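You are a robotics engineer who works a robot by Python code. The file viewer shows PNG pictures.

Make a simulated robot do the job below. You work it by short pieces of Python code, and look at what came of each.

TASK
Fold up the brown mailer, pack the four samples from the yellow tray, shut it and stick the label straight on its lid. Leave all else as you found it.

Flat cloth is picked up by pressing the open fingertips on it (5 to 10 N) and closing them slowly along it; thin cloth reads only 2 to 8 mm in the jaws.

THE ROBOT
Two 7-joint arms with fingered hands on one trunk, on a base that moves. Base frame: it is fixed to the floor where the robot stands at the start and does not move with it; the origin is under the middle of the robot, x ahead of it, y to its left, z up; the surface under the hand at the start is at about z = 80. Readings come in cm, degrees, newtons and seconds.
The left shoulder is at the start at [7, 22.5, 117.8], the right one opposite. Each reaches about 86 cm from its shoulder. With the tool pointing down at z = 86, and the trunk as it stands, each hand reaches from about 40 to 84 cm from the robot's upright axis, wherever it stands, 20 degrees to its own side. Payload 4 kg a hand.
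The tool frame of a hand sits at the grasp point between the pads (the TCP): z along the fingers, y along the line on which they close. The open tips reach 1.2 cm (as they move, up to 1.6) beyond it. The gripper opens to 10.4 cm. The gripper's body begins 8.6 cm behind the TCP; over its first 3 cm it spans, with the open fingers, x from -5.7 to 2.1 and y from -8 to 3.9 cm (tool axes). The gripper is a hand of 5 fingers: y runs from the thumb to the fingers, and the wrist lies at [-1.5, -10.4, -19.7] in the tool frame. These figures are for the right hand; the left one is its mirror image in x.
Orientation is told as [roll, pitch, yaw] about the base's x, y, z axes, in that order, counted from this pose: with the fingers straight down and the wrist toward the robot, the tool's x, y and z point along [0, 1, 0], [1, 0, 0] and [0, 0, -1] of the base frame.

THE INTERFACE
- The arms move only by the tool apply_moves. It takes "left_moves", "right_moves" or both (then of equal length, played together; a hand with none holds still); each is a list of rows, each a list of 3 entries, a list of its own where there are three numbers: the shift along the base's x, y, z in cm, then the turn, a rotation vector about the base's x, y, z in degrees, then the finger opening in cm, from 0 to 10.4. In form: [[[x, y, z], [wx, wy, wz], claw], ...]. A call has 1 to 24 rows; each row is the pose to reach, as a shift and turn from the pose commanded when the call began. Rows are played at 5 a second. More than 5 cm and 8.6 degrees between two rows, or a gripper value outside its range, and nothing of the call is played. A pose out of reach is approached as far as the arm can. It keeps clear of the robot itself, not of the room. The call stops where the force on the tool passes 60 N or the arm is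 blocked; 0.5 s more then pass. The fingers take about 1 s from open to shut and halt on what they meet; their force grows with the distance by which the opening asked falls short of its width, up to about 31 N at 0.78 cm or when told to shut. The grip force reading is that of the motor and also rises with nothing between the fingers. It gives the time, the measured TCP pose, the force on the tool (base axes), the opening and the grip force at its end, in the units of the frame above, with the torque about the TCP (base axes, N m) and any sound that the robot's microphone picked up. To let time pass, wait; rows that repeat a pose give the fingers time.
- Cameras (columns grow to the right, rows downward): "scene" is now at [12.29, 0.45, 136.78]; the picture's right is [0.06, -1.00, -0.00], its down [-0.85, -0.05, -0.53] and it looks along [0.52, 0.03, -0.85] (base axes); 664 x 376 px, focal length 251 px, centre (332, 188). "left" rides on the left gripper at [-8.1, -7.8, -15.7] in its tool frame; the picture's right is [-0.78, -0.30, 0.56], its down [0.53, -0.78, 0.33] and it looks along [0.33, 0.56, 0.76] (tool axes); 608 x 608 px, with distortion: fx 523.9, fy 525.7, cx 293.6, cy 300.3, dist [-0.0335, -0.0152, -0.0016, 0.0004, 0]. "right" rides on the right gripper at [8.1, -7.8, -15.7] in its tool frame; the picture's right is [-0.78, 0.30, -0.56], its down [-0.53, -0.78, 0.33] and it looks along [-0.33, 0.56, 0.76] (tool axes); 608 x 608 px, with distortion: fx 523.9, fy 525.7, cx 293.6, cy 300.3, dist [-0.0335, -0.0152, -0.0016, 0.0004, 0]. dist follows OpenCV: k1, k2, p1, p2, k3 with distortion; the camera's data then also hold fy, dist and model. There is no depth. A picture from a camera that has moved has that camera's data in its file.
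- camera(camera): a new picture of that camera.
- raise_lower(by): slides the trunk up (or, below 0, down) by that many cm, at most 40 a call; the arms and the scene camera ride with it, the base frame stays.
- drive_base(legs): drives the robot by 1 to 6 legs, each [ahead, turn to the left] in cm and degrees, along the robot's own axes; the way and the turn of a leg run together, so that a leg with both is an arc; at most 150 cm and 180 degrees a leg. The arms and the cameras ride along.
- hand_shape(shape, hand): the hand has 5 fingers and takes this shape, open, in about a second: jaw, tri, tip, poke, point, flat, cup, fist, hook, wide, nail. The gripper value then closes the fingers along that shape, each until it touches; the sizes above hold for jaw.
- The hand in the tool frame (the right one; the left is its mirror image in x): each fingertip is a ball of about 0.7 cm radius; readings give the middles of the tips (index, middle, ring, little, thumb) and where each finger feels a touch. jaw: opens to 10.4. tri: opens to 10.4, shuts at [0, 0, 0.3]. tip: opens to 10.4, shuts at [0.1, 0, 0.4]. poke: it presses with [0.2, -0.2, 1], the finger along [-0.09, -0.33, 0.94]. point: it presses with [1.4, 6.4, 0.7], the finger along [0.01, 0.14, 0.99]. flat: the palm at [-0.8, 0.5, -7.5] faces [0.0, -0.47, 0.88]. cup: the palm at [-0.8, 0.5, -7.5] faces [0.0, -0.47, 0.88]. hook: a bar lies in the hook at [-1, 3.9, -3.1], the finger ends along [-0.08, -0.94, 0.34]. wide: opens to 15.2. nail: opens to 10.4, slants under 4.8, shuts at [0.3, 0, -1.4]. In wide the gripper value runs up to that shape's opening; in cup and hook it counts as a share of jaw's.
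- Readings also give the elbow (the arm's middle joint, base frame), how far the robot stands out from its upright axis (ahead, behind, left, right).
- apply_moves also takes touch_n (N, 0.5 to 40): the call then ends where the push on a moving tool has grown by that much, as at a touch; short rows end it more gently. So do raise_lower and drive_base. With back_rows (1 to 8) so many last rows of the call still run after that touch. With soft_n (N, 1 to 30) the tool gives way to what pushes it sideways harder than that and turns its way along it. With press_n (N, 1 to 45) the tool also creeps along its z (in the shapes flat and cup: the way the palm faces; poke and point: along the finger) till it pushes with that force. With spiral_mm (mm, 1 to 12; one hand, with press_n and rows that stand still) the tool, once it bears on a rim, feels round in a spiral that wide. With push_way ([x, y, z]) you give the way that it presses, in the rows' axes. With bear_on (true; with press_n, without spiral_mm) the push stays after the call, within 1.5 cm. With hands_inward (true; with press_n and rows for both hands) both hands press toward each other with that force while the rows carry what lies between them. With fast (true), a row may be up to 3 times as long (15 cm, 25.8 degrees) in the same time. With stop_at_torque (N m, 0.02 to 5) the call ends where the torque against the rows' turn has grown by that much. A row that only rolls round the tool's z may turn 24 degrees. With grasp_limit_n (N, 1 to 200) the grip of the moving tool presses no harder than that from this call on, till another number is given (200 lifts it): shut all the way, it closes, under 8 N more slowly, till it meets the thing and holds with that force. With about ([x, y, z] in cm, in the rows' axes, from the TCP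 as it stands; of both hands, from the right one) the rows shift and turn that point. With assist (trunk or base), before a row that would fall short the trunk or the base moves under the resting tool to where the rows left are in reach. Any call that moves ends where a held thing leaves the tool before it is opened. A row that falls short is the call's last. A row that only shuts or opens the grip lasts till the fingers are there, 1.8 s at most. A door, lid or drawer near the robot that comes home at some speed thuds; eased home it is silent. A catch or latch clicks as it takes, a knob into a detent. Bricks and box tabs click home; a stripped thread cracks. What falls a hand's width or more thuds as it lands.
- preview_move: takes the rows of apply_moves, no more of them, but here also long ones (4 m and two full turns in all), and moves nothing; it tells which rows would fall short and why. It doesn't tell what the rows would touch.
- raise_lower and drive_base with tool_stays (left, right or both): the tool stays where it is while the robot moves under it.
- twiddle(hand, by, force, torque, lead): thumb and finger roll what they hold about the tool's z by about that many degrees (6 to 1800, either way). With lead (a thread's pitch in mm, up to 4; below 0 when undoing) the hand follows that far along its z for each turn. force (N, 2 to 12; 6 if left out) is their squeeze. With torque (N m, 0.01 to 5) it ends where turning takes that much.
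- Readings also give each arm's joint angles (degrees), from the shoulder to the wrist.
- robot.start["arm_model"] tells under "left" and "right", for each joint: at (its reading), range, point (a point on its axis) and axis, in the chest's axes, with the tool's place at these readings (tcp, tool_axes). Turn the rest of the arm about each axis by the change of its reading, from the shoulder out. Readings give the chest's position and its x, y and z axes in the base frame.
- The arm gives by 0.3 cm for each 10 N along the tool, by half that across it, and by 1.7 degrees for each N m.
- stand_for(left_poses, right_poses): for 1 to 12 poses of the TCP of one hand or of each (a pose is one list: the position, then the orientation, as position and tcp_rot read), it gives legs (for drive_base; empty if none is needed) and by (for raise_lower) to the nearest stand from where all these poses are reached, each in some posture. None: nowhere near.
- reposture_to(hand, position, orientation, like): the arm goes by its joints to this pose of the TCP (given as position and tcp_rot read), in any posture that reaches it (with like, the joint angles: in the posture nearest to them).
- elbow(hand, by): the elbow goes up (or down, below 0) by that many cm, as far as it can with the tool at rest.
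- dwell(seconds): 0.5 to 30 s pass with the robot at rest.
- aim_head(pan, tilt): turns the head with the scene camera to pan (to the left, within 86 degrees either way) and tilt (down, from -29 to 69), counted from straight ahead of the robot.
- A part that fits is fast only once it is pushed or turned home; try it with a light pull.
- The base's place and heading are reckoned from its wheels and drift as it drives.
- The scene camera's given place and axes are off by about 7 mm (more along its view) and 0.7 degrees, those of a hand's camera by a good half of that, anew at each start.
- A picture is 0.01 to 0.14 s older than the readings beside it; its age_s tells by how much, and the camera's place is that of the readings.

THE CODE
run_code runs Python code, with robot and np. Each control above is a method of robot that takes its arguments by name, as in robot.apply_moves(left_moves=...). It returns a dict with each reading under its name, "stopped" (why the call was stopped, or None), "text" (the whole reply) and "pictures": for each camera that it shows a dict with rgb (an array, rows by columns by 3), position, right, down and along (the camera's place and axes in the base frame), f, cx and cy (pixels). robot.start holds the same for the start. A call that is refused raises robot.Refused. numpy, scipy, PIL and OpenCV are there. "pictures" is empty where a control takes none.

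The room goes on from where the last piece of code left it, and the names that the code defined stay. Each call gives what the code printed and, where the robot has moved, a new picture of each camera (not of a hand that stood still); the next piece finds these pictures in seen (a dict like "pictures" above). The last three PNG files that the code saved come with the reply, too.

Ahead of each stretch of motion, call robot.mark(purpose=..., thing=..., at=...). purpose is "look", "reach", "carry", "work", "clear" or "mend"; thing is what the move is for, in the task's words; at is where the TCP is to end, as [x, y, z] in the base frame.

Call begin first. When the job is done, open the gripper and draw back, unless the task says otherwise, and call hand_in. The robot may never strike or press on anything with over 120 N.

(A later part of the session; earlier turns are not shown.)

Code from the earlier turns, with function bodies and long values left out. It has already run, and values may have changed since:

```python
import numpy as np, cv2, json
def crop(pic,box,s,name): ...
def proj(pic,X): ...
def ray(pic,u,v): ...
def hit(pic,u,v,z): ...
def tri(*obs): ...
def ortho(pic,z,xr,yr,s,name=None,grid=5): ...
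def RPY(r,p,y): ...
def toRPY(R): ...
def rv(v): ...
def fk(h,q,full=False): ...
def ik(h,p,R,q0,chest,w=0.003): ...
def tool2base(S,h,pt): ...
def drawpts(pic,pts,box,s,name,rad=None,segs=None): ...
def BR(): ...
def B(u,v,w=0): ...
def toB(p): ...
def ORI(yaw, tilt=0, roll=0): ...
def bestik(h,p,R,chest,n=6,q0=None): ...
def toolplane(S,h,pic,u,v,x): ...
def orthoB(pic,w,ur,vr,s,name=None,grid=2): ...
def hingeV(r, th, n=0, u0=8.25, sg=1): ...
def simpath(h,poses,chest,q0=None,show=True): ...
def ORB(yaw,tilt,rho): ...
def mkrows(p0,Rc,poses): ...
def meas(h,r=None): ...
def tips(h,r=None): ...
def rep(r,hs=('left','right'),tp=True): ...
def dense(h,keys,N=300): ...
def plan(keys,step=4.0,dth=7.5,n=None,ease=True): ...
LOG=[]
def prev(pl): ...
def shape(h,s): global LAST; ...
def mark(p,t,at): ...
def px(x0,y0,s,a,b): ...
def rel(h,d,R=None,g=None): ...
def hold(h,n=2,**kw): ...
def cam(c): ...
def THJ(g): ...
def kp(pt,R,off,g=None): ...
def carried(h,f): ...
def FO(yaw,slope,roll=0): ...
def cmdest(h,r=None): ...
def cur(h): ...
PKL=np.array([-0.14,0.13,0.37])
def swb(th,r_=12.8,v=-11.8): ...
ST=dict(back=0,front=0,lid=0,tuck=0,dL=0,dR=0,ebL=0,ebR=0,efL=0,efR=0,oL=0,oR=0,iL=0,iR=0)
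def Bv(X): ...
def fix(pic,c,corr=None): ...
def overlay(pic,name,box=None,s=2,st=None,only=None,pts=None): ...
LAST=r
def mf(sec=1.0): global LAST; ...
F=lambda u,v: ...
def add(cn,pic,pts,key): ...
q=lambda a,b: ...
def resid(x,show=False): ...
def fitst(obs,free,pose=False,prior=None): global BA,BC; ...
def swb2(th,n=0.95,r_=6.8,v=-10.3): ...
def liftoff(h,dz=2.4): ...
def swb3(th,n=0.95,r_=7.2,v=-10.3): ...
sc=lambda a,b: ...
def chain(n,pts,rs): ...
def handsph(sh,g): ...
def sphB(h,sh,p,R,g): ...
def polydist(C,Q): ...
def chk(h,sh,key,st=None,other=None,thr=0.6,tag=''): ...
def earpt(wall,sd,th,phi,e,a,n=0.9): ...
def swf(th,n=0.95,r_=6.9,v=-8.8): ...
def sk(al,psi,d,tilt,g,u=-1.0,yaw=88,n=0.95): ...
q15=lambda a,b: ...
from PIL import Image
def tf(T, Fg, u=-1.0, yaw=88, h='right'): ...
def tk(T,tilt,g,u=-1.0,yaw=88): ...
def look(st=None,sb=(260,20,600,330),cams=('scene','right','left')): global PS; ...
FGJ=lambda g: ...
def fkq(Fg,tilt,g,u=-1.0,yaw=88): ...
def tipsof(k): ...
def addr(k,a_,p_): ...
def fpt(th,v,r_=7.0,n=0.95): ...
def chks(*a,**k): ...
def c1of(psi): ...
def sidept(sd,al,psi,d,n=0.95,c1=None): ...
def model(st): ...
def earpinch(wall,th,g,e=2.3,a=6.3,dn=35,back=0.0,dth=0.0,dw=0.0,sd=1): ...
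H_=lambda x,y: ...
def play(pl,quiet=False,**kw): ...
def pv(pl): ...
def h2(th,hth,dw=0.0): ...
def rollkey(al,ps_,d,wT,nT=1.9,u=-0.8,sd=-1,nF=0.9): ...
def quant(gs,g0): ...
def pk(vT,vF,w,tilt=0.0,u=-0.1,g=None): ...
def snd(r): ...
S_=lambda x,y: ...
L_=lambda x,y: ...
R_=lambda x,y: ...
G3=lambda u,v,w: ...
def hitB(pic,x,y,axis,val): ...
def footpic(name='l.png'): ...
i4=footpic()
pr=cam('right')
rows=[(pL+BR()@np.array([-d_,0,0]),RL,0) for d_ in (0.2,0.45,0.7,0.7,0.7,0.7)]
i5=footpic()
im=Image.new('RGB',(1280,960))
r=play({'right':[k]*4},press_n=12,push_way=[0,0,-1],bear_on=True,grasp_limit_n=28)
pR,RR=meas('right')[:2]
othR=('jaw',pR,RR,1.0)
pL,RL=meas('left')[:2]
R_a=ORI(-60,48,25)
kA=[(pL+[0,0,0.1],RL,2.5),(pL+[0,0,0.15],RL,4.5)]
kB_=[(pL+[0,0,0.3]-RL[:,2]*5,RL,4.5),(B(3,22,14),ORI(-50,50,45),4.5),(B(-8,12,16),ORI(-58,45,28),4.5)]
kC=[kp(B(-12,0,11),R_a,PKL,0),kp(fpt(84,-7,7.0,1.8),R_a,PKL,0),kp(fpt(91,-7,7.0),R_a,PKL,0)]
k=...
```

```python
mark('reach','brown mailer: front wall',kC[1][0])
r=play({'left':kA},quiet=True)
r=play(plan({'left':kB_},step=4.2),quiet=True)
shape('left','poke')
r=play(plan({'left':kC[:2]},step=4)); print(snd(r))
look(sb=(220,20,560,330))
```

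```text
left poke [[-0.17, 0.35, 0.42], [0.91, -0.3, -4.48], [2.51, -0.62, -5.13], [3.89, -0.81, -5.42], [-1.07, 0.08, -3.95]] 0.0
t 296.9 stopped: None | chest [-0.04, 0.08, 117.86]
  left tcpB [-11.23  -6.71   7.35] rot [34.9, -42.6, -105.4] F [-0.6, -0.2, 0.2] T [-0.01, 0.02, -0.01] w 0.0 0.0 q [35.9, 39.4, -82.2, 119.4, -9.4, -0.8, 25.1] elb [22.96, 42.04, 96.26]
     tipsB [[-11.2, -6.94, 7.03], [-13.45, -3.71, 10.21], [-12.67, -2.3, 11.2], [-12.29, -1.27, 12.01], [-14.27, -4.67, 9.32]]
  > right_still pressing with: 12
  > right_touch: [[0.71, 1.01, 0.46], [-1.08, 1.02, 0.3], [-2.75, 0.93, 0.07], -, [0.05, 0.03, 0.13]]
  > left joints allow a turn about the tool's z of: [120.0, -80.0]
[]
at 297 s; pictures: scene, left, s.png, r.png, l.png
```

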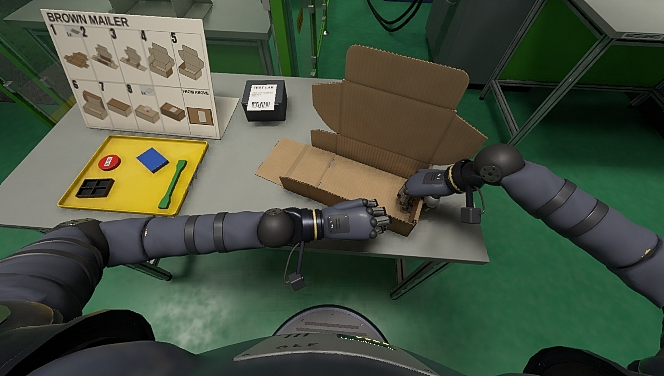

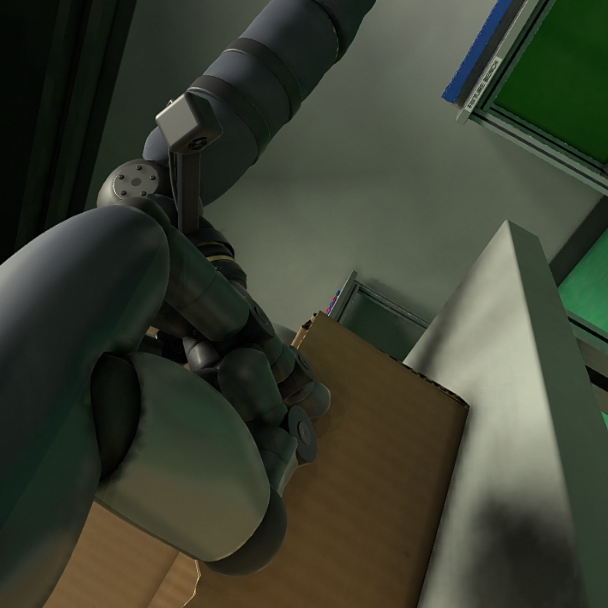

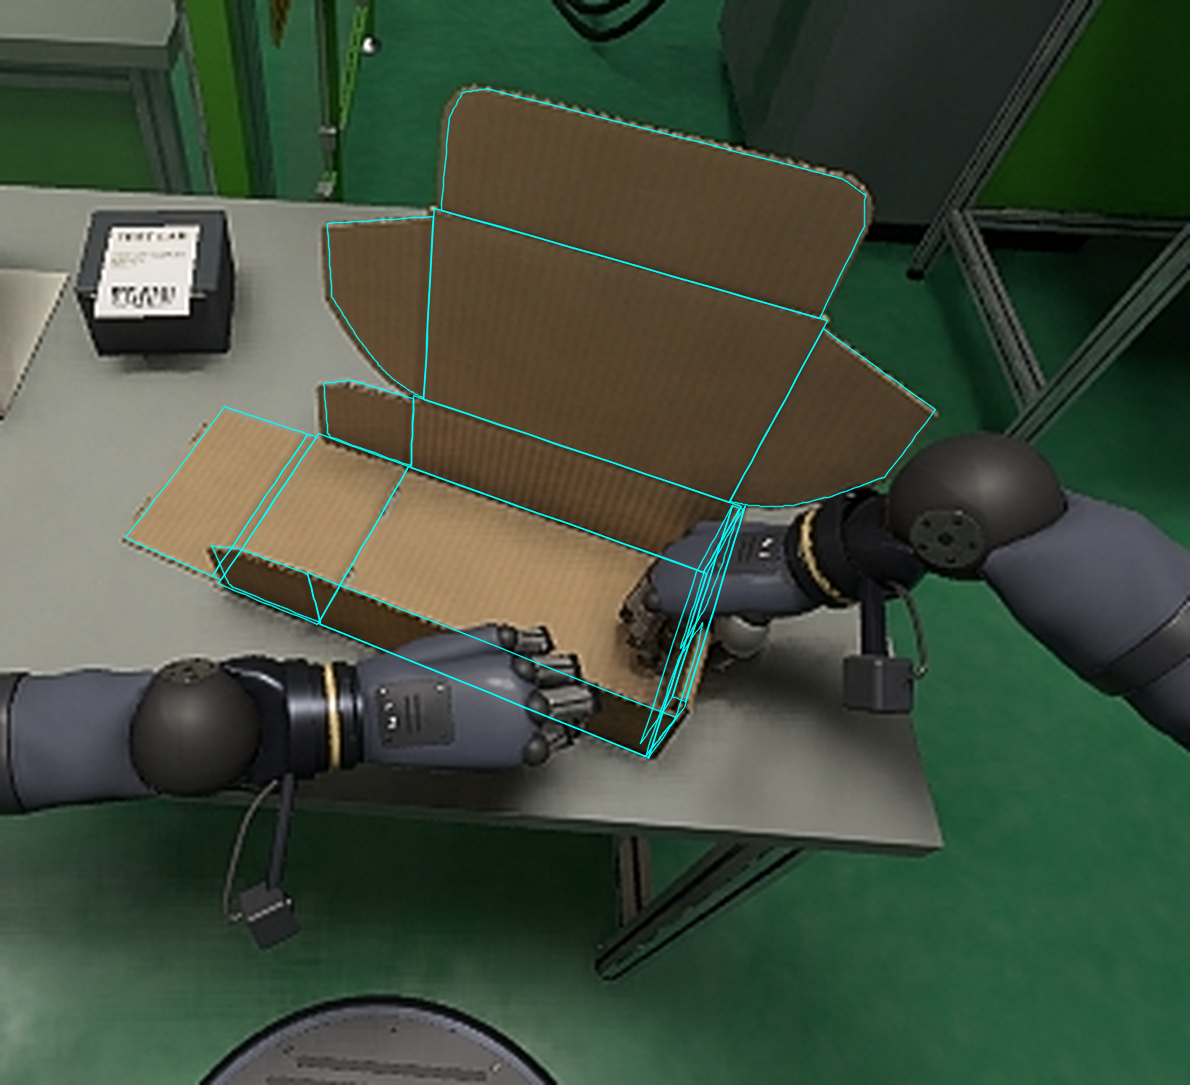

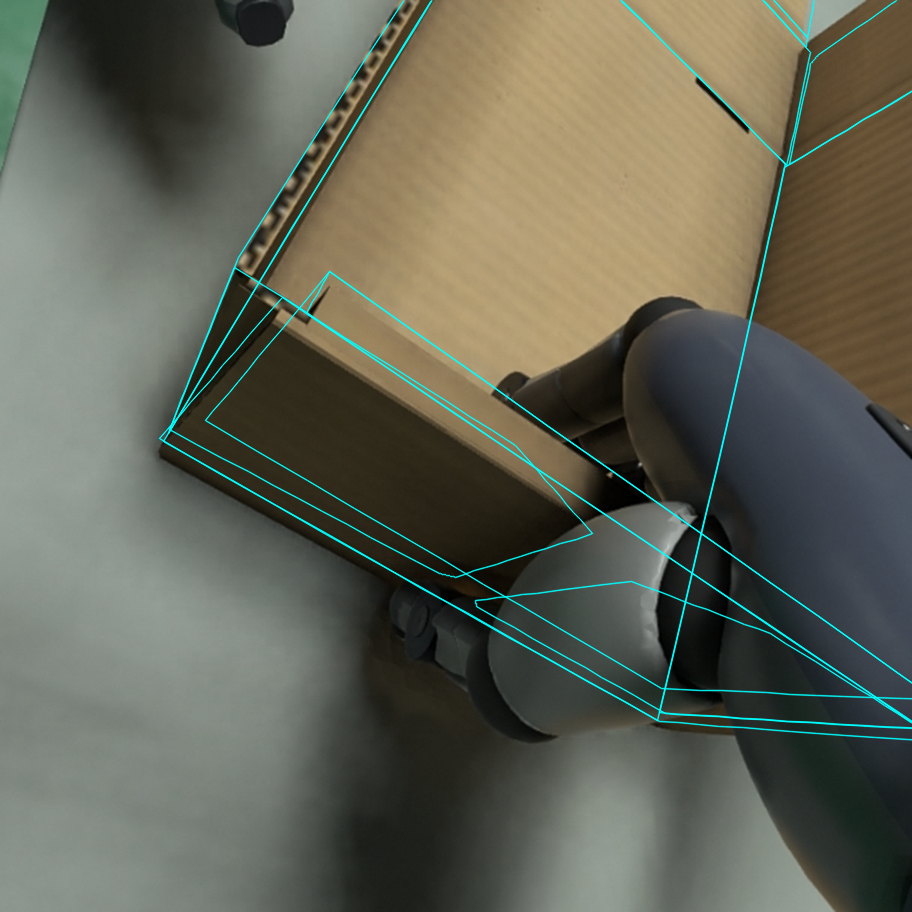

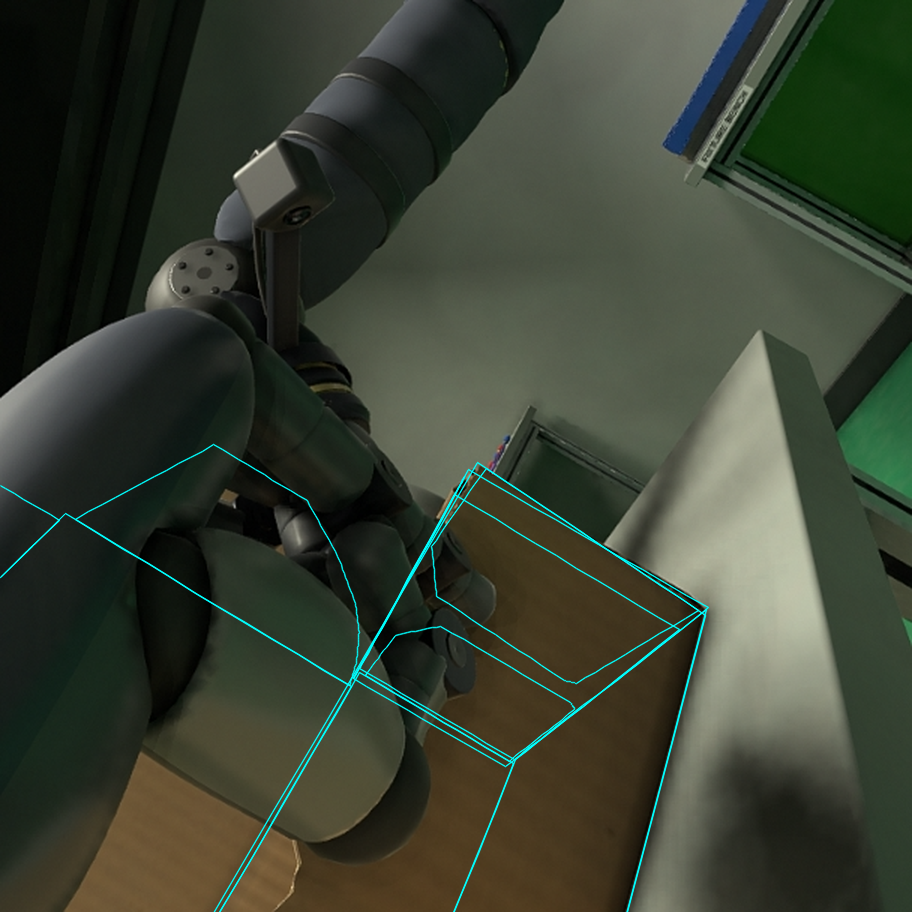

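```python
k1=kp(fpt(84,-10.3,7.0,1.4),R_a,PKL,0); k2=kp(fpt(93,-10.3,7.0,0.85),R_a,PKL,0)
print(chks('left','poke',k2,dict(front=91),other=othR,thr=2))
mark('work','brown mailer: push front wall upright',k2[0])
r=play({'left':[k1]},quiet=True)
r=play(plan({'left':[k2]},step=0.4,ease=False),touch_n=10); print(snd(r))
_=mf(0.5); print(snd(_))
pr=cam('right')
im=Image.fromarray(pr['rgb']).crop((140,170,250,260)).resize((1210,990),Image.BICUBIC)
im=Image.fromarray(np.clip((np.array(im)/255.)**0.7*255,0,255).astype('uint8')); im.save('r.png')
```

```text
front/idx 0.3; front/idxtip -0.0; front/mid 1.3; front/ring 1.4; efR/idx 1.7; efR/idxtip 1.5; oR/idx 1.8; oR/idxtip 1.7; iR/idx 1.3; iR/idxtip 1.1; sR/idx 1.5; sR/idxtip 1.6
t 299.1 stopped: None | chest [-0.07, 0.09, 117.86]
  left tcpB [-8.84 -9.85  7.54] rot [35.2, -42.6, -105.6] F [-3.1, 1.0, 0.5] T [-0.05, -0.02, -0.03] w 0.0 0.0 q [38.5, 32.6, -83.6, 115.3, -8.4, -3.7, 25.3] elb [25.19, 38.47, 95.55]
     tipsB [[-8.87, -10.03, 7.17], [-11.07, -6.86, 10.39], [-10.3, -5.45, 11.39], [-9.92, -4.42, 12.19], [-11.88, -7.77, 9.53]]
  > left_touch: [[0.37, 0.18, 0.84], -, -, -, -]
  > right_still pressing with: 12
  > right_touch: [[0.66, 1.03, 0.42], [-1.12, 1.03, 0.32], [-2.83, 1.06, 0.14], -, [0.13, -0.03, 0.07]]
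  > left joints allow a turn about the tool's z of: [120.0, -80.0]
[]
['left_mean force: [-2.57, 1.29, -0.11]', 'left_touch: [[0.32, 0.19, 0.85], -, -, -, -]', 'right_mean force: [0.42, 1.47, 11.43]', 'right_touch: [[0.75, 1.02, 0.46], [-1.1, 0.96, 0.3], [-2.81, 0.96, 0.18], -, [0.05, 0.01, 0.06]]']
[]
at 300 s; pictures: scene, left, r.png
```

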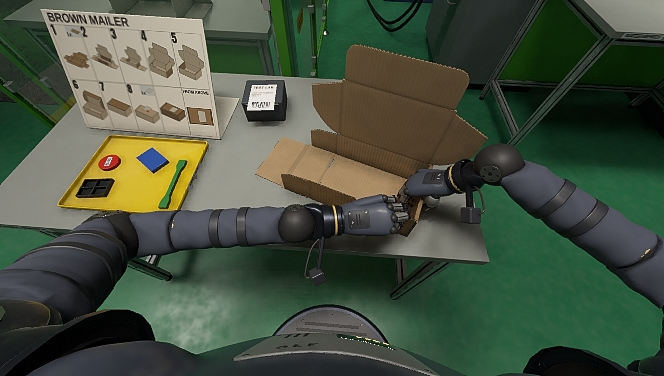

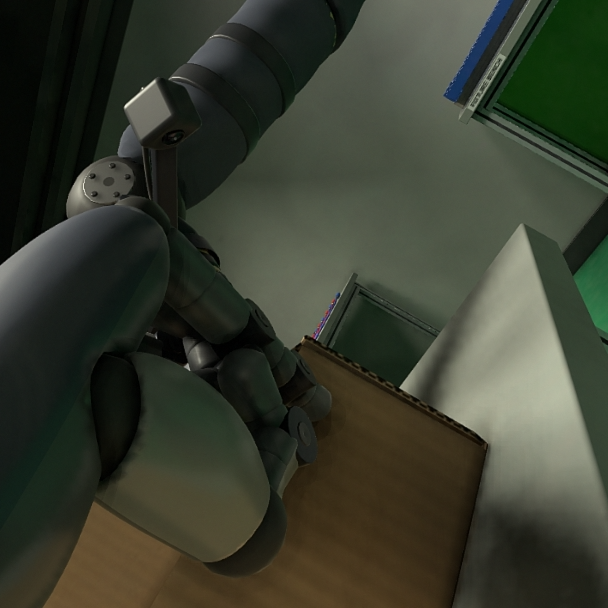

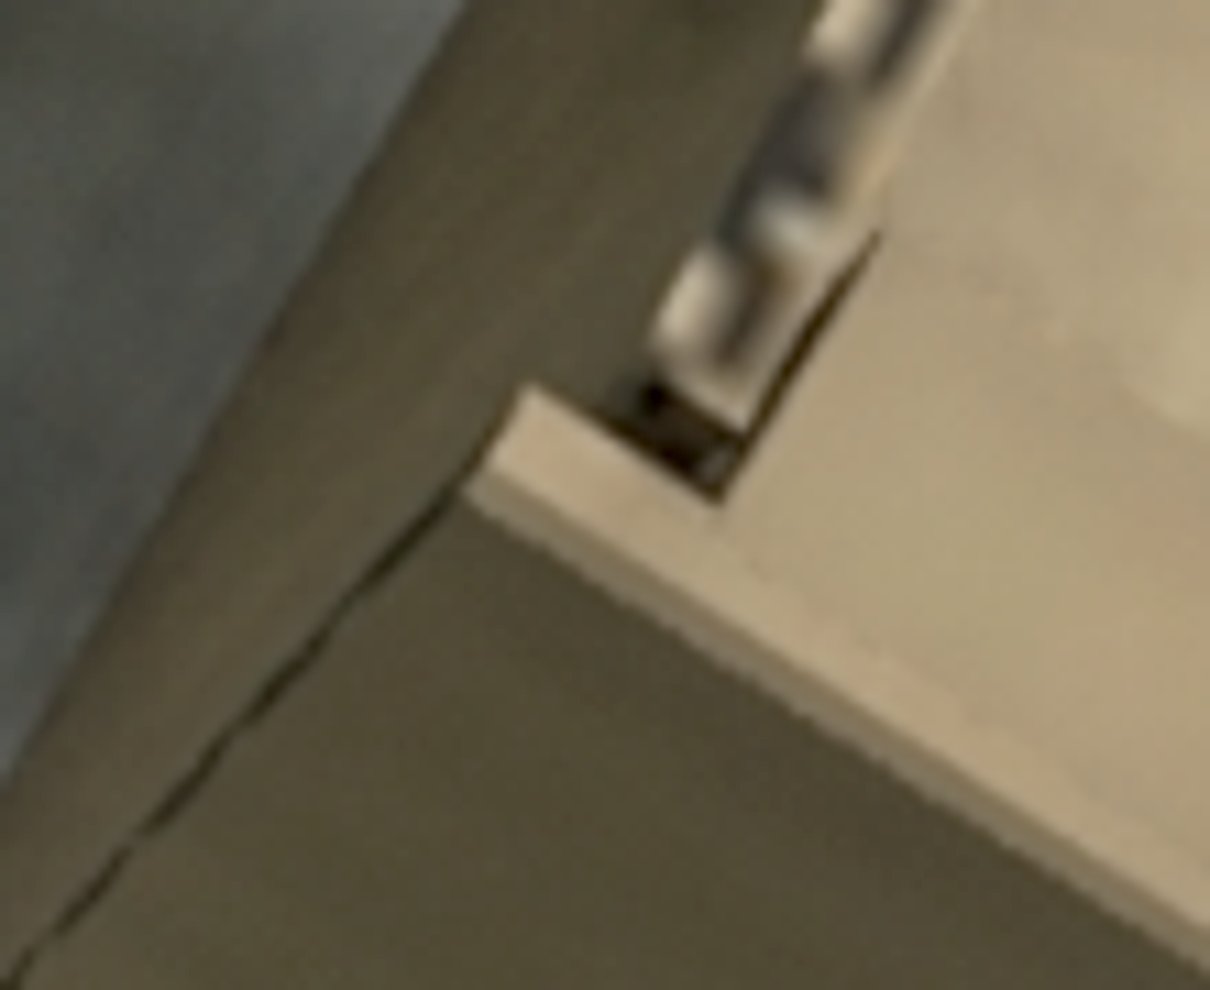

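```python
R_b=ORI(-55,35,18)
ks=[kp(B(-9.9,-10.6,8.3),R_a,PKL,0),kp(B(-9.3,-11.4,10.3),ORI(-58,42,22),PKL,0),kp(B(-6.8,-12.35,10.5),R_b,PKL,0),kp(B(-6.6,-12.35,9.75),R_b,PKL,0)]
pl=plan({'left':ks},step=2)
for k in pl['left']:
    s_=chks('left','poke',k,dict(front=91),other=othR,thr=0.9)
    if s_: print(np.round(toB(k[0]),1),s_)
mark('work','brown mailer: press right wall top down so the tabs click',ks[-1][0])
if pv(pl):
    r=play(pl,quiet=True)
    k=ks[-1]
    r=play({'left':[k]*10},press_n=18,push_way=[0,0,-1],bear_on=True); print(snd(r))
    pr=cam('right')
    im=Image.fromarray(pr['rgb']).crop((120,120,340,300)).resize((1210,990),Image.BICUBIC)
    im=Image.fromarray(np.clip((np.array(im)/255.)**0.7*255,0,255).astype('uint8')); im.save('r.png')
```

```text
[ -9.6 -10.1   8. ] front/idxtip 0.8
[ -6.7 -12.1  10. ] oR/idxtip 0.5; iR/idxtip 0.6; sR/idxtip 0.4; HANDS ring-palm 2.5
5 rows; every row is in reach
t 303.5 stopped: None | chest [-0.23, 0.18, 117.96]
  left tcpB [ -6.7  -12.19   9.23] rot [22.2, -34.0, -87.9] F [1.1, 0.5, 18.1] T [-0.07, -0.02, 0.01] w 0.0 0.0 q [48.4, 23.8, -87.5, 119.3, 3.4, -31.2, 29.6] elb [30.07, 34.06, 97.22]
     tipsB [[-6.51, -12.65, 9.05], [-8.7, -9.88, 12.8], [-7.96, -8.46, 13.79], [-7.58, -7.45, 14.62], [-9.53, -10.85, 12.01]]
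  > left_mean force: [0.47, 1.83, 15.27]
  > left_still pressing with: 18
  > left_touch: [[-0.27, 0.02, 0.55], -, -, -, -]
  > right_mean force: [-0.01, 0.64, 12.28]
  > right_still pressing with: 12
  > right_touch: [[0.7, 0.98, 0.51], [-1.1, 1.03, 0.32], [-2.77, 1.02, 0.05], -, [0.14, 0.06, 0.11]]
  > left joints allow a turn about the tool's z of: [100.0, -80.0]
[]
at 304 s; pictures: scene, left, r.png
```

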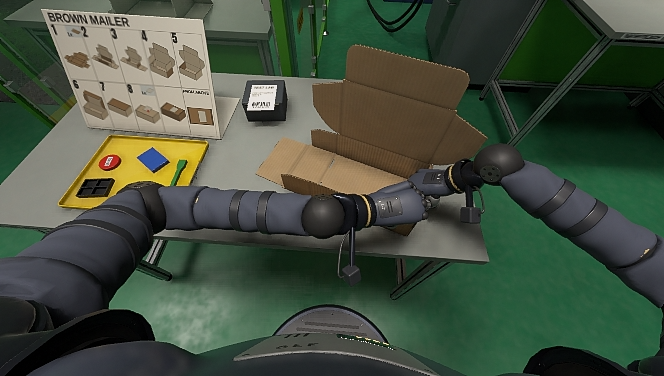

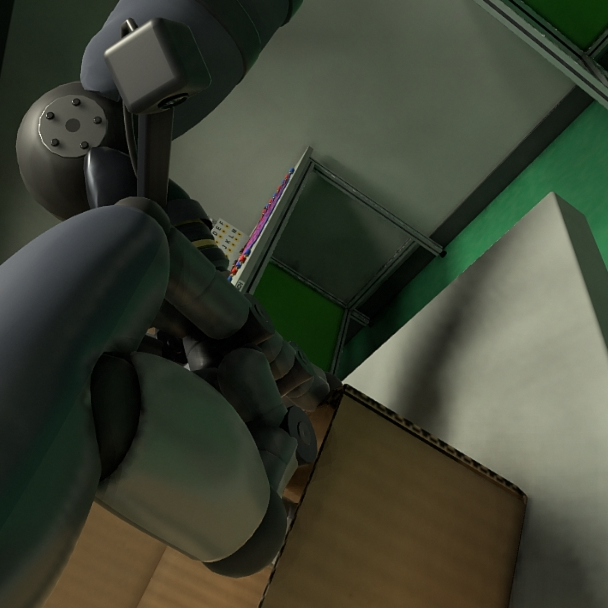

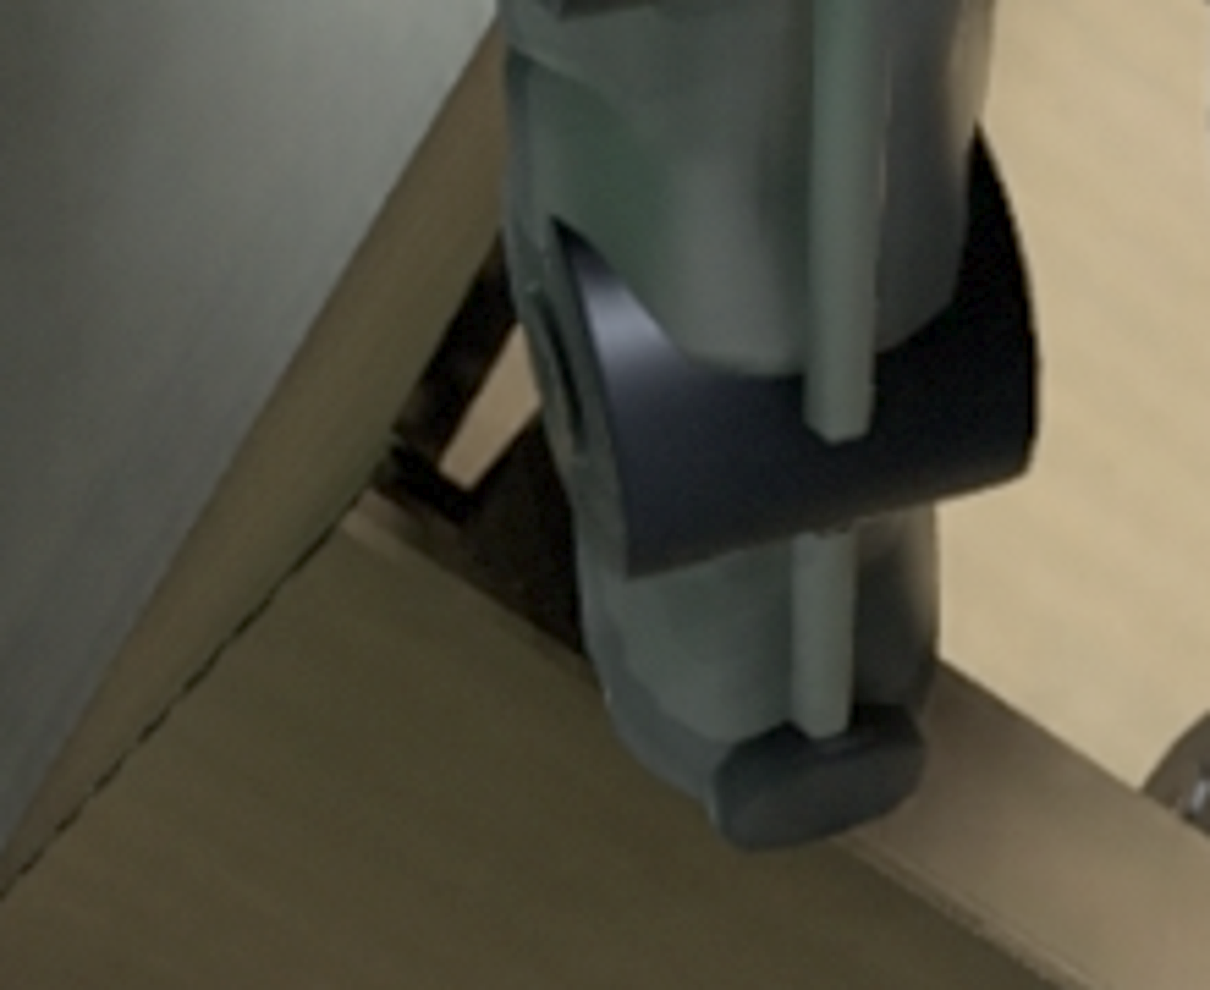

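```python
def touchB(h,r=None):
    r=r or LAST; p,R=meas(h,r)[:2]
    return [None if t_ is None else np.round(toB(p+R@np.array(t_)),2).tolist() for t_ in r.get(h+'_touch',[None]*5)]
print(touchB('left'),touchB('right'))
fr=fix(pr,'right')
for nm,(x,y),u_ in (('outer top outer',(345,515),-8.35),('outer top inner',(368,488),-8.35),('strip0',(462,520),-7.95)):
    print(nm,hitB(fr,120+x/5.5,120+y/5.5,0,u_))
print(hitB(fr,120+940/5.5,120+655/5.5,2,8.6),hitB(fr,120+1140/5.5,120+790/5.5,2,8.6),hitB(fr,120+1100/5.5,120+975/5.5,2,8.6))
```

```text
[[-6.6, -12.54, 8.73], None, None, None, None] [[-1.63, -12.02, 0.96], [0.17, -12.0, 1.13], [1.84, -12.02, 1.39], None, [-1.09, -12.9, 1.47]]
outer top outer [ -8.35 -13.44   9.5 ]
outer top inner [ -8.35 -13.41   9.7 ]
strip0 [ -7.95 -13.03   9.21]
[ -5.84 -11.93   8.6 ] [ -4.74 -11.91   8.6 ] [ -4.59 -12.79   8.6 ]
at 304 s; pictures: none, as the robot has not moved
```

```python
pR,RR=cur('right'); k=(pR,RR,0)
r=play({'right':[k]*3},press_n=6,push_way=[0,0,-1],bear_on=True,grasp_limit_n=10,quiet=True); print(snd(r))
pM=toB(meas('left')[0]); pC=toB(cur('left')[0]); print(pM,pC)
R_b=cur('left')[1]
rows=[(B(pM[0],pM[1]+0.1,pM[2]+0.45),R_b,0),(B(pM[0],pM[1]+0.55,pM[2]+0.6),R_b,0)]
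r=play({'left':rows},quiet=True); print(snd(r),touchB('left'))
k=cur('left')+(0,)
r=play({'left':[k[:2]+(0,)]*10},press_n=18,push_way=[0,0,-1],bear_on=True); print(snd(r),touchB('left'))
```

```text
[]
[ -6.74432072 -12.41686537   9.34      ] [ -6.63787602 -12.48481775   8.90233197]
[] [[-6.75, -12.33, 8.71], None, None, None, None]
t 307.7 stopped: None | chest [-0.15, 0.14, 117.93]
  left tcpB [ -6.87 -11.59   9.3 ] rot [22.0, -34.2, -87.9] F [-1.0, 2.4, 18.3] T [-0.13, 0.05, 0.01] w 0.0 0.1 q [48.5, 25.0, -87.3, 120.0, 4.0, -30.6, 29.4] elb [30.06, 34.36, 97.84]
     tipsB [[-6.86, -11.8, 9.03], [-8.86, -9.26, 12.87], [-8.12, -7.84, 13.84], [-7.73, -6.82, 14.67], [-9.69, -10.23, 12.08]]
  > left_mean force: [-1.39, 1.99, 15.59]
  > left_still pressing with: 18
  > left_touch: [[-0.49, 0.3, 1.0], -, -, -, -]
  > right_mean force: [1.6, 0.14, 5.79]
  > right_still pressing with: 6
  > right_touch: [[0.7, 1.16, 0.63], [-0.89, 1.08, 0.74], [-2.68, 0.96, 0.1], -, [0.15, -0.02, 0.1]]
  > left joints allow a turn about the tool's z of: [100.0, -80.0]
[] [[-6.61, -12.43, 8.55], None, None, None, None]
at 308 s; pictures: scene, left
```

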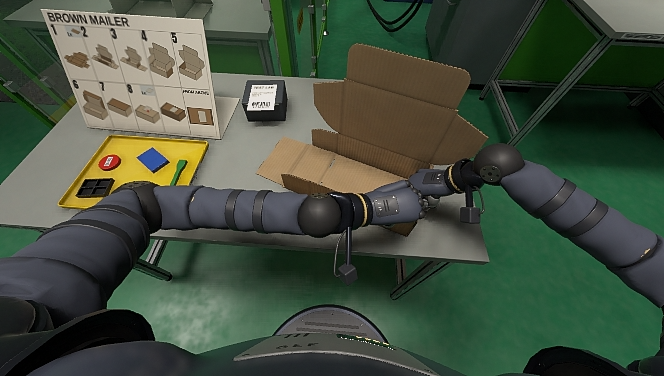

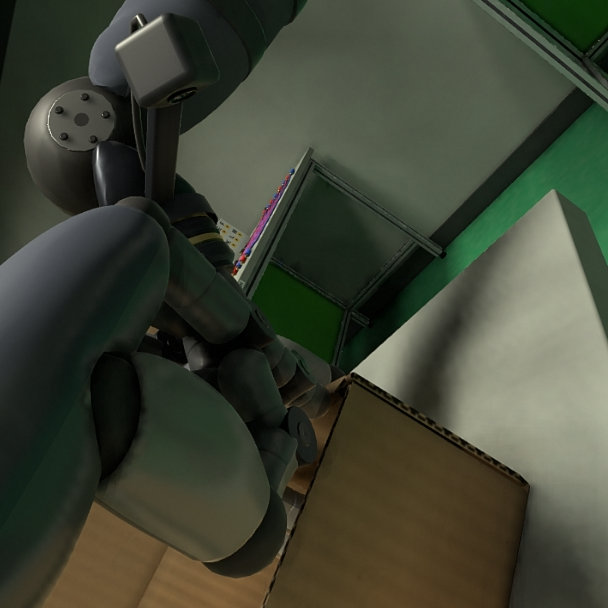

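```python
pr=cam('right'); fr=fix(pr,'right')
im=Image.fromarray(pr['rgb']).crop((90,120,400,400)).resize((1240,1120),Image.BICUBIC)
im=Image.fromarray(np.clip((np.array(im)/255.)**0.7*255,0,255).astype('uint8')); im.save('r.png')
pl_=cam('left'); im=Image.fromarray(pl_['rgb']).crop((260,320,420,520)).resize((960,1200),Image.BICUBIC)
im=Image.fromarray(np.clip((np.array(im)/255.)**0.6*255,0,255).astype('uint8')); im.save('l.png')
print(touchB('right'),[np.round(toB(t_),2) for t_ in tips('right')])
```

```text
[[-1.53, -11.78, 0.74], [0.06, -11.92, 0.63], [1.85, -12.0, 1.28], None, [-1.01, -12.89, 1.42]] [array([ -1.31, -11.45,   1.15]), array([  0.33, -11.34,   1.14]), array([  1.89, -11.36,   1.23]), array([  3.5 , -11.37,   2.5 ]), array([ -0.96, -13.4 ,   1.33])]
at 308 s; pictures: r.png, l.png
```

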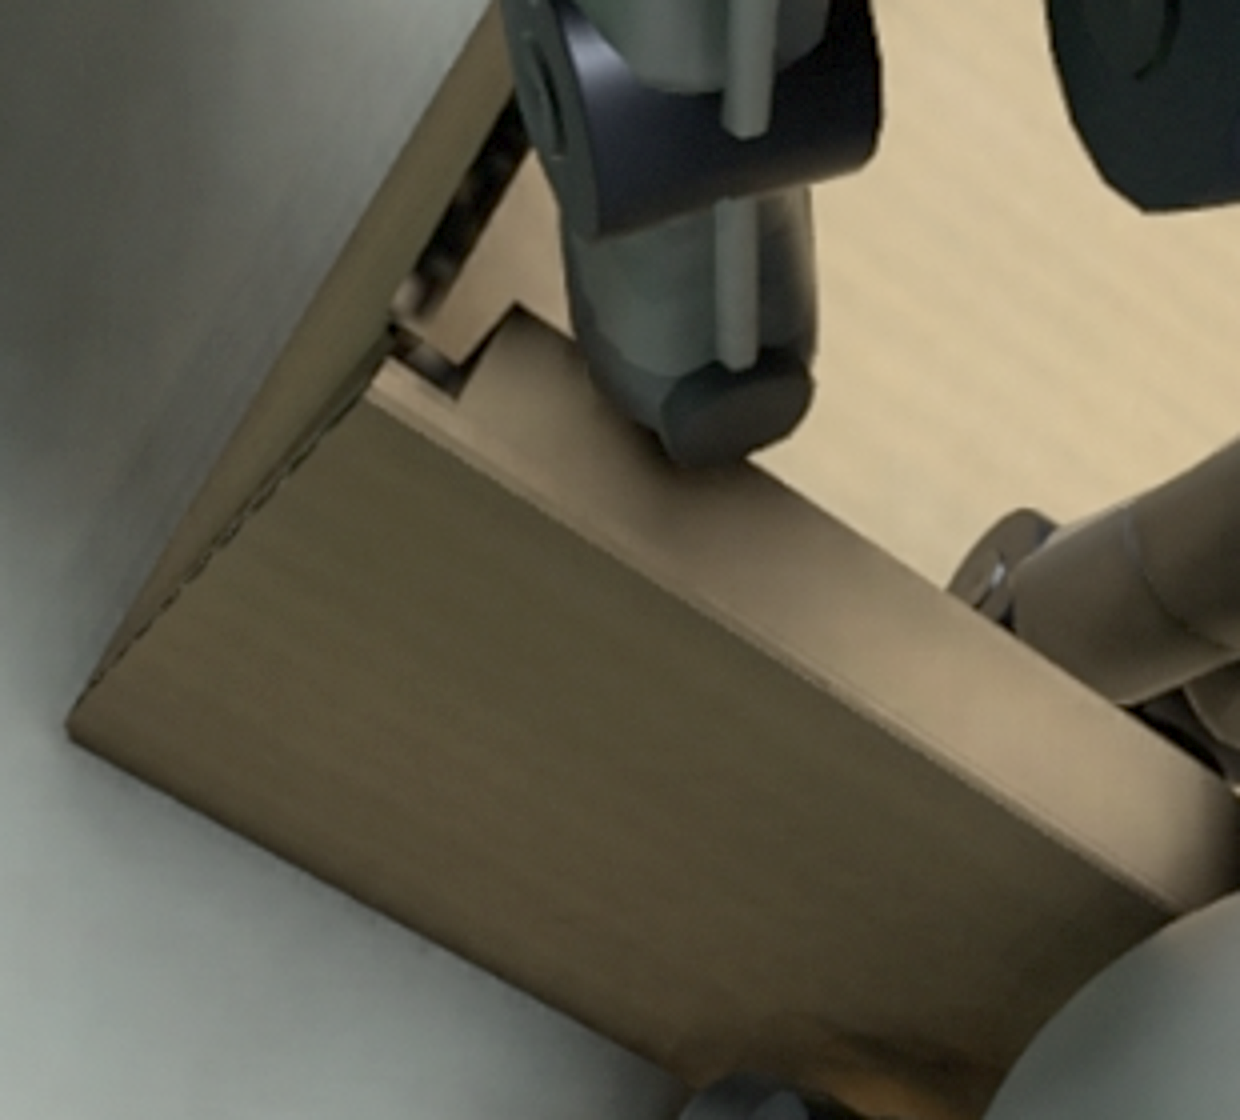

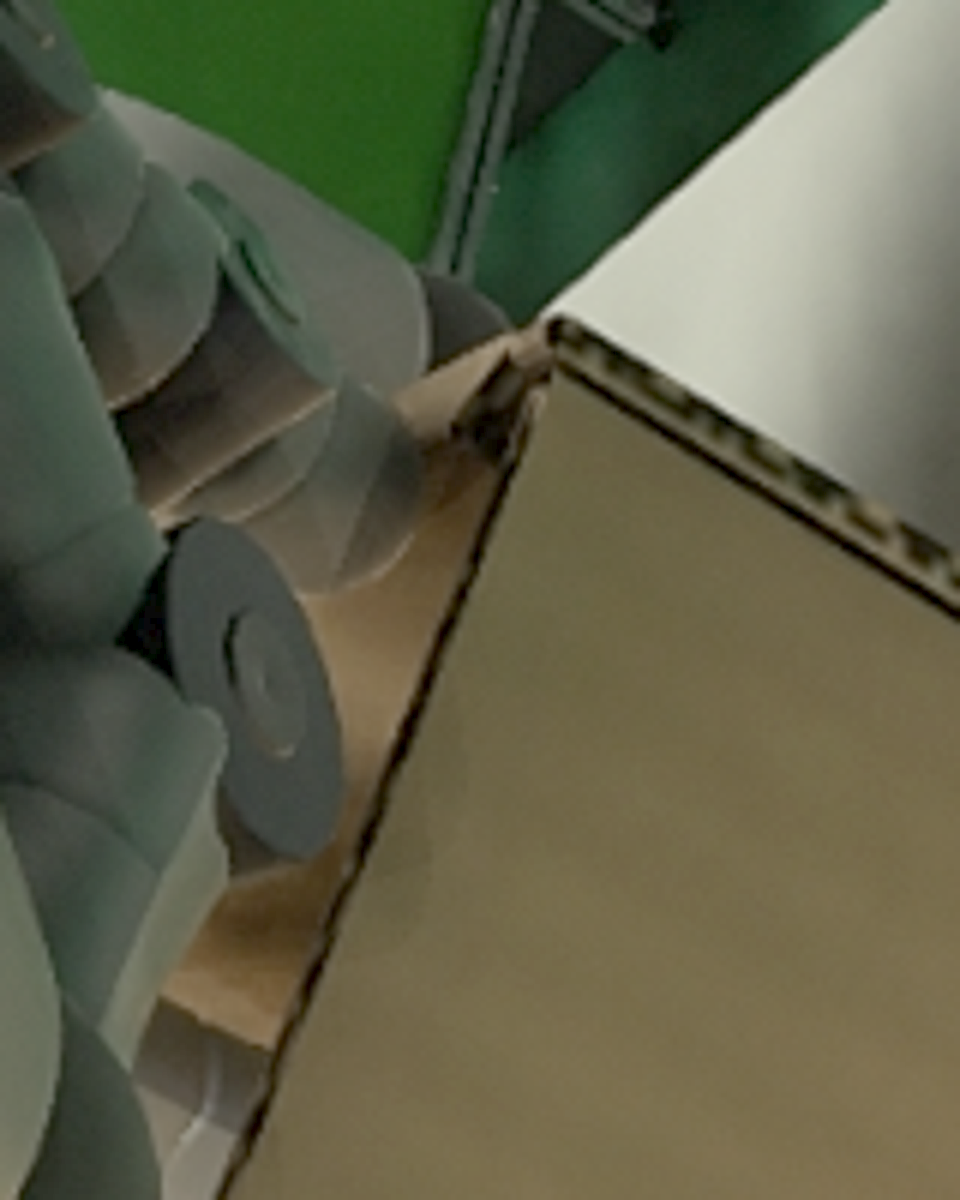

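```python
_cam=robot.camera
CT=[]
def cam(c):
    r_=robot.camera(camera=c); CT.append(r_['text'])
    s_=snd(r_)
    if s_: print('SOUND',s_)
    return r_['pictures'][c]
k=cur('left')[:2]+(0,)
r=play({'left':[k]*6},press_n=5,push_way=[0,0,-1],bear_on=True,quiet=True); print(snd(r),r['left_ft_force'])
pM=toB(meas('right')[0]); RR=cur('right')[1]; print(pM,toB(cur('right')[0]))
k=(B(pM[0],-12.65,pM[2]+0.5),RR,2.6)
mark('work','brown mailer: check that the right wall is latched',k[0])
r=play({'right':[k]*6}); print(snd(r),touchB('right'))
```

```text
[] [-0.3, 0.0, 6.0]
[ -0.83014125 -12.84695975   1.51      ] [ -0.81411801 -12.8727549    1.30059701]
t 311.8 stopped: None | chest [-0.04, -0.03, 117.82]
  right tcpB [ -1.05 -12.98   1.89] rot [0.4, 8.3, 68.1] F [-0.4, -0.2, -0.1] T [0.01, -0.01, 0.0] w 2.66 0.0 q [34.4, 55.0, -50.7, 116.3, 70.1, -66.5, -20.1] elb [19.68, -48.72, 102.01]
     tipsB [[-1.62, -11.05, 1.26], [0.04, -11.09, 1.21], [1.72, -11.02, 1.61], [3.23, -10.76, 2.73], [-1.13, -15.07, 1.93]]
  > left_mean force: [-0.4, 0.93, 4.13]
  > left_still pressing with: 5
  > left_touch: [[-0.54, 0.92, 1.04], -, -, -, -]
  > right_mean force: [-0.01, 0.01, -0.23]
  > right joints allow a turn about the tool's z of: [60.0, -180.0]
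[] [None, None, None, None, None]
at 312 s; pictures: scene, right
```

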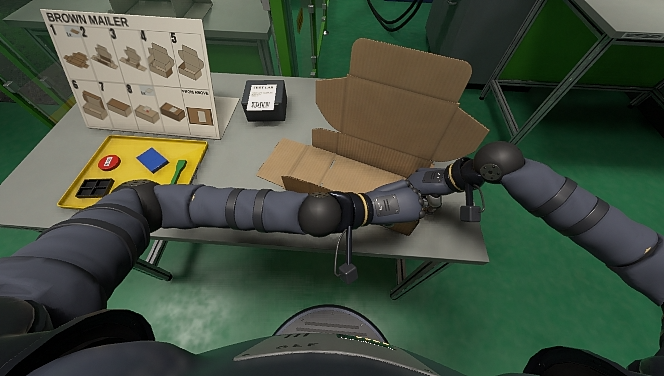

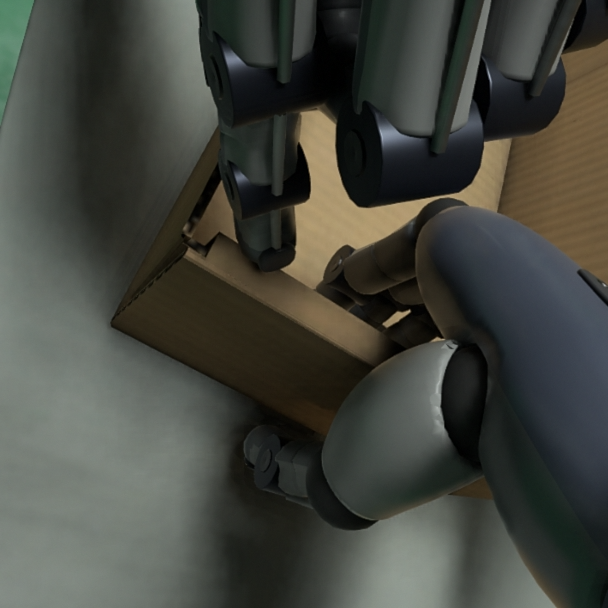

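```python
pM=toB(meas('left')[0]); R_b=cur('left')[1]
rows=[(B(pM[0],pM[1]+0.1,pM[2]+0.5),R_b,0),(B(pM[0],pM[1]+0.3,pM[2]+1.5),R_b,0),(B(pM[0],pM[1]+0.3,pM[2]+1.5),R_b,0),(B(pM[0],pM[1]+0.3,pM[2]+1.5),R_b,0)]
r=play({'left':rows}); print(snd(r),touchB('right'))
pr=cam('right'); fr=fix(pr,'right')
im=Image.fromarray(pr['rgb']).crop((90,120,400,400)).resize((1240,1120),Image.BICUBIC)
im=Image.fromarray(np.clip((np.array(im)/255.)**0.7*255,0,255).astype('uint8')); im.save('r.png'); print(CT[-1])
```

```text
t 313.8 stopped: None | chest [0.01, -0.0, 117.98]
  left tcpB [ -6.68 -11.32  10.6 ] rot [21.5, -33.2, -87.3] F [0.3, 0.3, 1.1] T [0.0, 0.03, 0.03] w 0.0 0.1 q [51.0, 25.3, -87.2, 121.9, 7.0, -33.2, 29.2] elb [31.32, 34.89, 98.45]
     tipsB [[-6.89, -11.38, 10.25], [-8.64, -9.05, 14.22], [-7.89, -7.63, 15.21], [-7.5, -6.63, 16.05], [-9.47, -10.02, 13.44]]
  > left_mean force: [0.0, 0.04, 0.11]
  > right_mean force: [0.3, -0.08, 0.17]
  > left joints allow a turn about the tool's z of: [100.0, -80.0]
[] [None, None, None, None, None]
taken
at 314 s; pictures: scene, left, r.png
```

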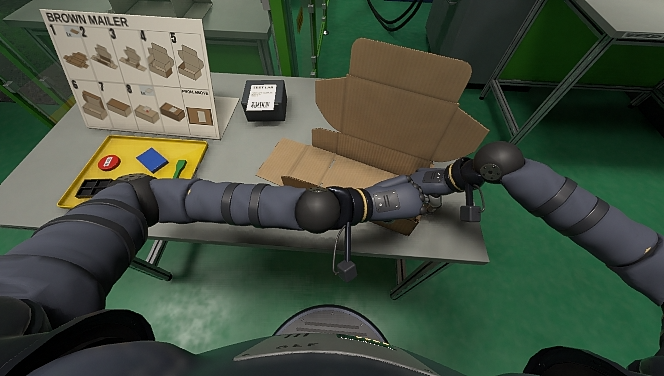

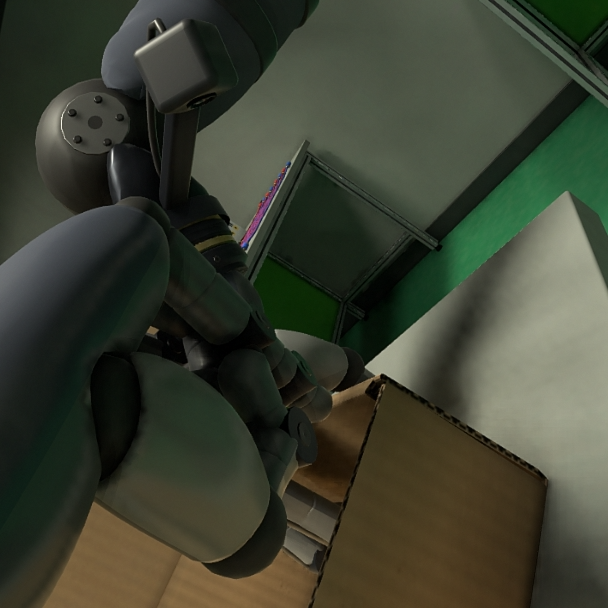

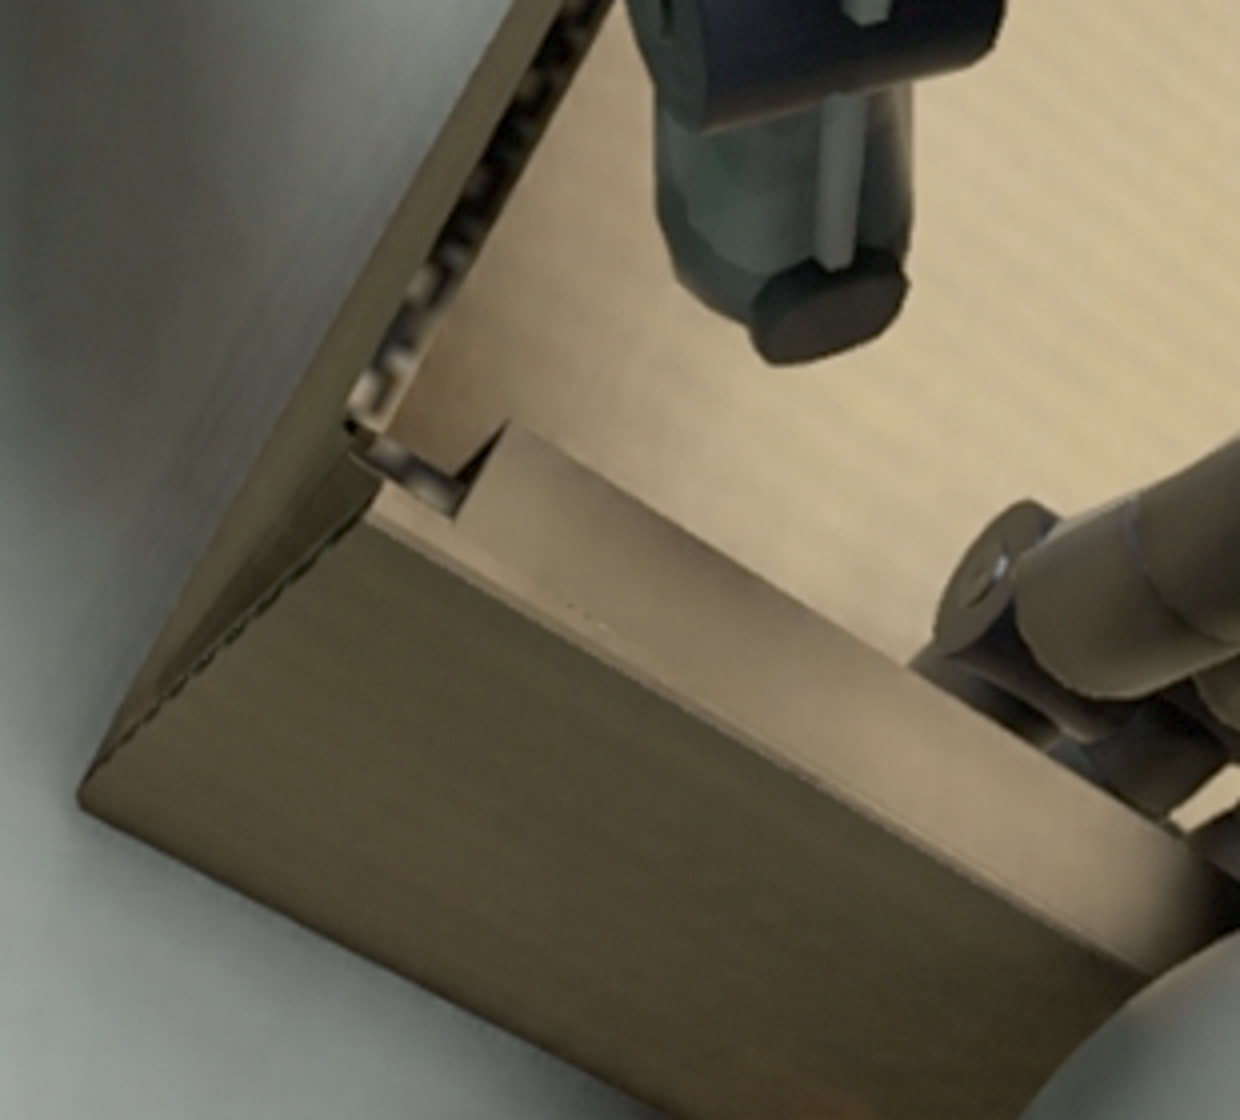

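```python
from collections import Counter
cn=Counter()
for x in LOG:
    for l in x['text'].split('\n'): cn[l.split(':')[0]]+=1
print(cn)
print([(x['clock'],l) for x in LOG for l in x['text'].split('\n') if ':' not in l][-10:])
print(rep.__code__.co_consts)
```

```text
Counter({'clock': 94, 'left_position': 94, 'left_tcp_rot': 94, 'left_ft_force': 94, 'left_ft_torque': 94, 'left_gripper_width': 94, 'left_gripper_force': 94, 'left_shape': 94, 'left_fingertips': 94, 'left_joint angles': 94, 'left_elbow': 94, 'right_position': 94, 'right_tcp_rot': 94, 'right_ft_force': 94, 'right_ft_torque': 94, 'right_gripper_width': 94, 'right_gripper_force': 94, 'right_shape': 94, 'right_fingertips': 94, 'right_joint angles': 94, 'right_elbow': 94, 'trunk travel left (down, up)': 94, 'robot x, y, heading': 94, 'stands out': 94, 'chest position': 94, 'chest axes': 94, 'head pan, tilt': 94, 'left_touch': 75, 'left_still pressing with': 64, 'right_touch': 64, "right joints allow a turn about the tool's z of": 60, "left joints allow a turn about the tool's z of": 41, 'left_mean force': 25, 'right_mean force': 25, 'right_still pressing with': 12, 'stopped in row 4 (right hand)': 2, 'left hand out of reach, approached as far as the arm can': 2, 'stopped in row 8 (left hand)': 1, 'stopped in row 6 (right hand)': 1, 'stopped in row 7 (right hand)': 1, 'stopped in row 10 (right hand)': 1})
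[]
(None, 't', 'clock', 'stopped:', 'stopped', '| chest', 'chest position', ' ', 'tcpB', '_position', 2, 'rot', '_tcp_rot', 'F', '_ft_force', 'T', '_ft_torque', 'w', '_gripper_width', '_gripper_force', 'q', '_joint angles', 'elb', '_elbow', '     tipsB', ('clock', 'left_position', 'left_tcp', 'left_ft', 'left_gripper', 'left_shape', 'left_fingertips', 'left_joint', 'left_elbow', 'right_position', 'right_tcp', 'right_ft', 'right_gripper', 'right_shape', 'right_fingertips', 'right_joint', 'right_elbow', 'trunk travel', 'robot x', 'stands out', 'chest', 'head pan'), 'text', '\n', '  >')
at 314 s; pictures: none, as the robot has not moved
```

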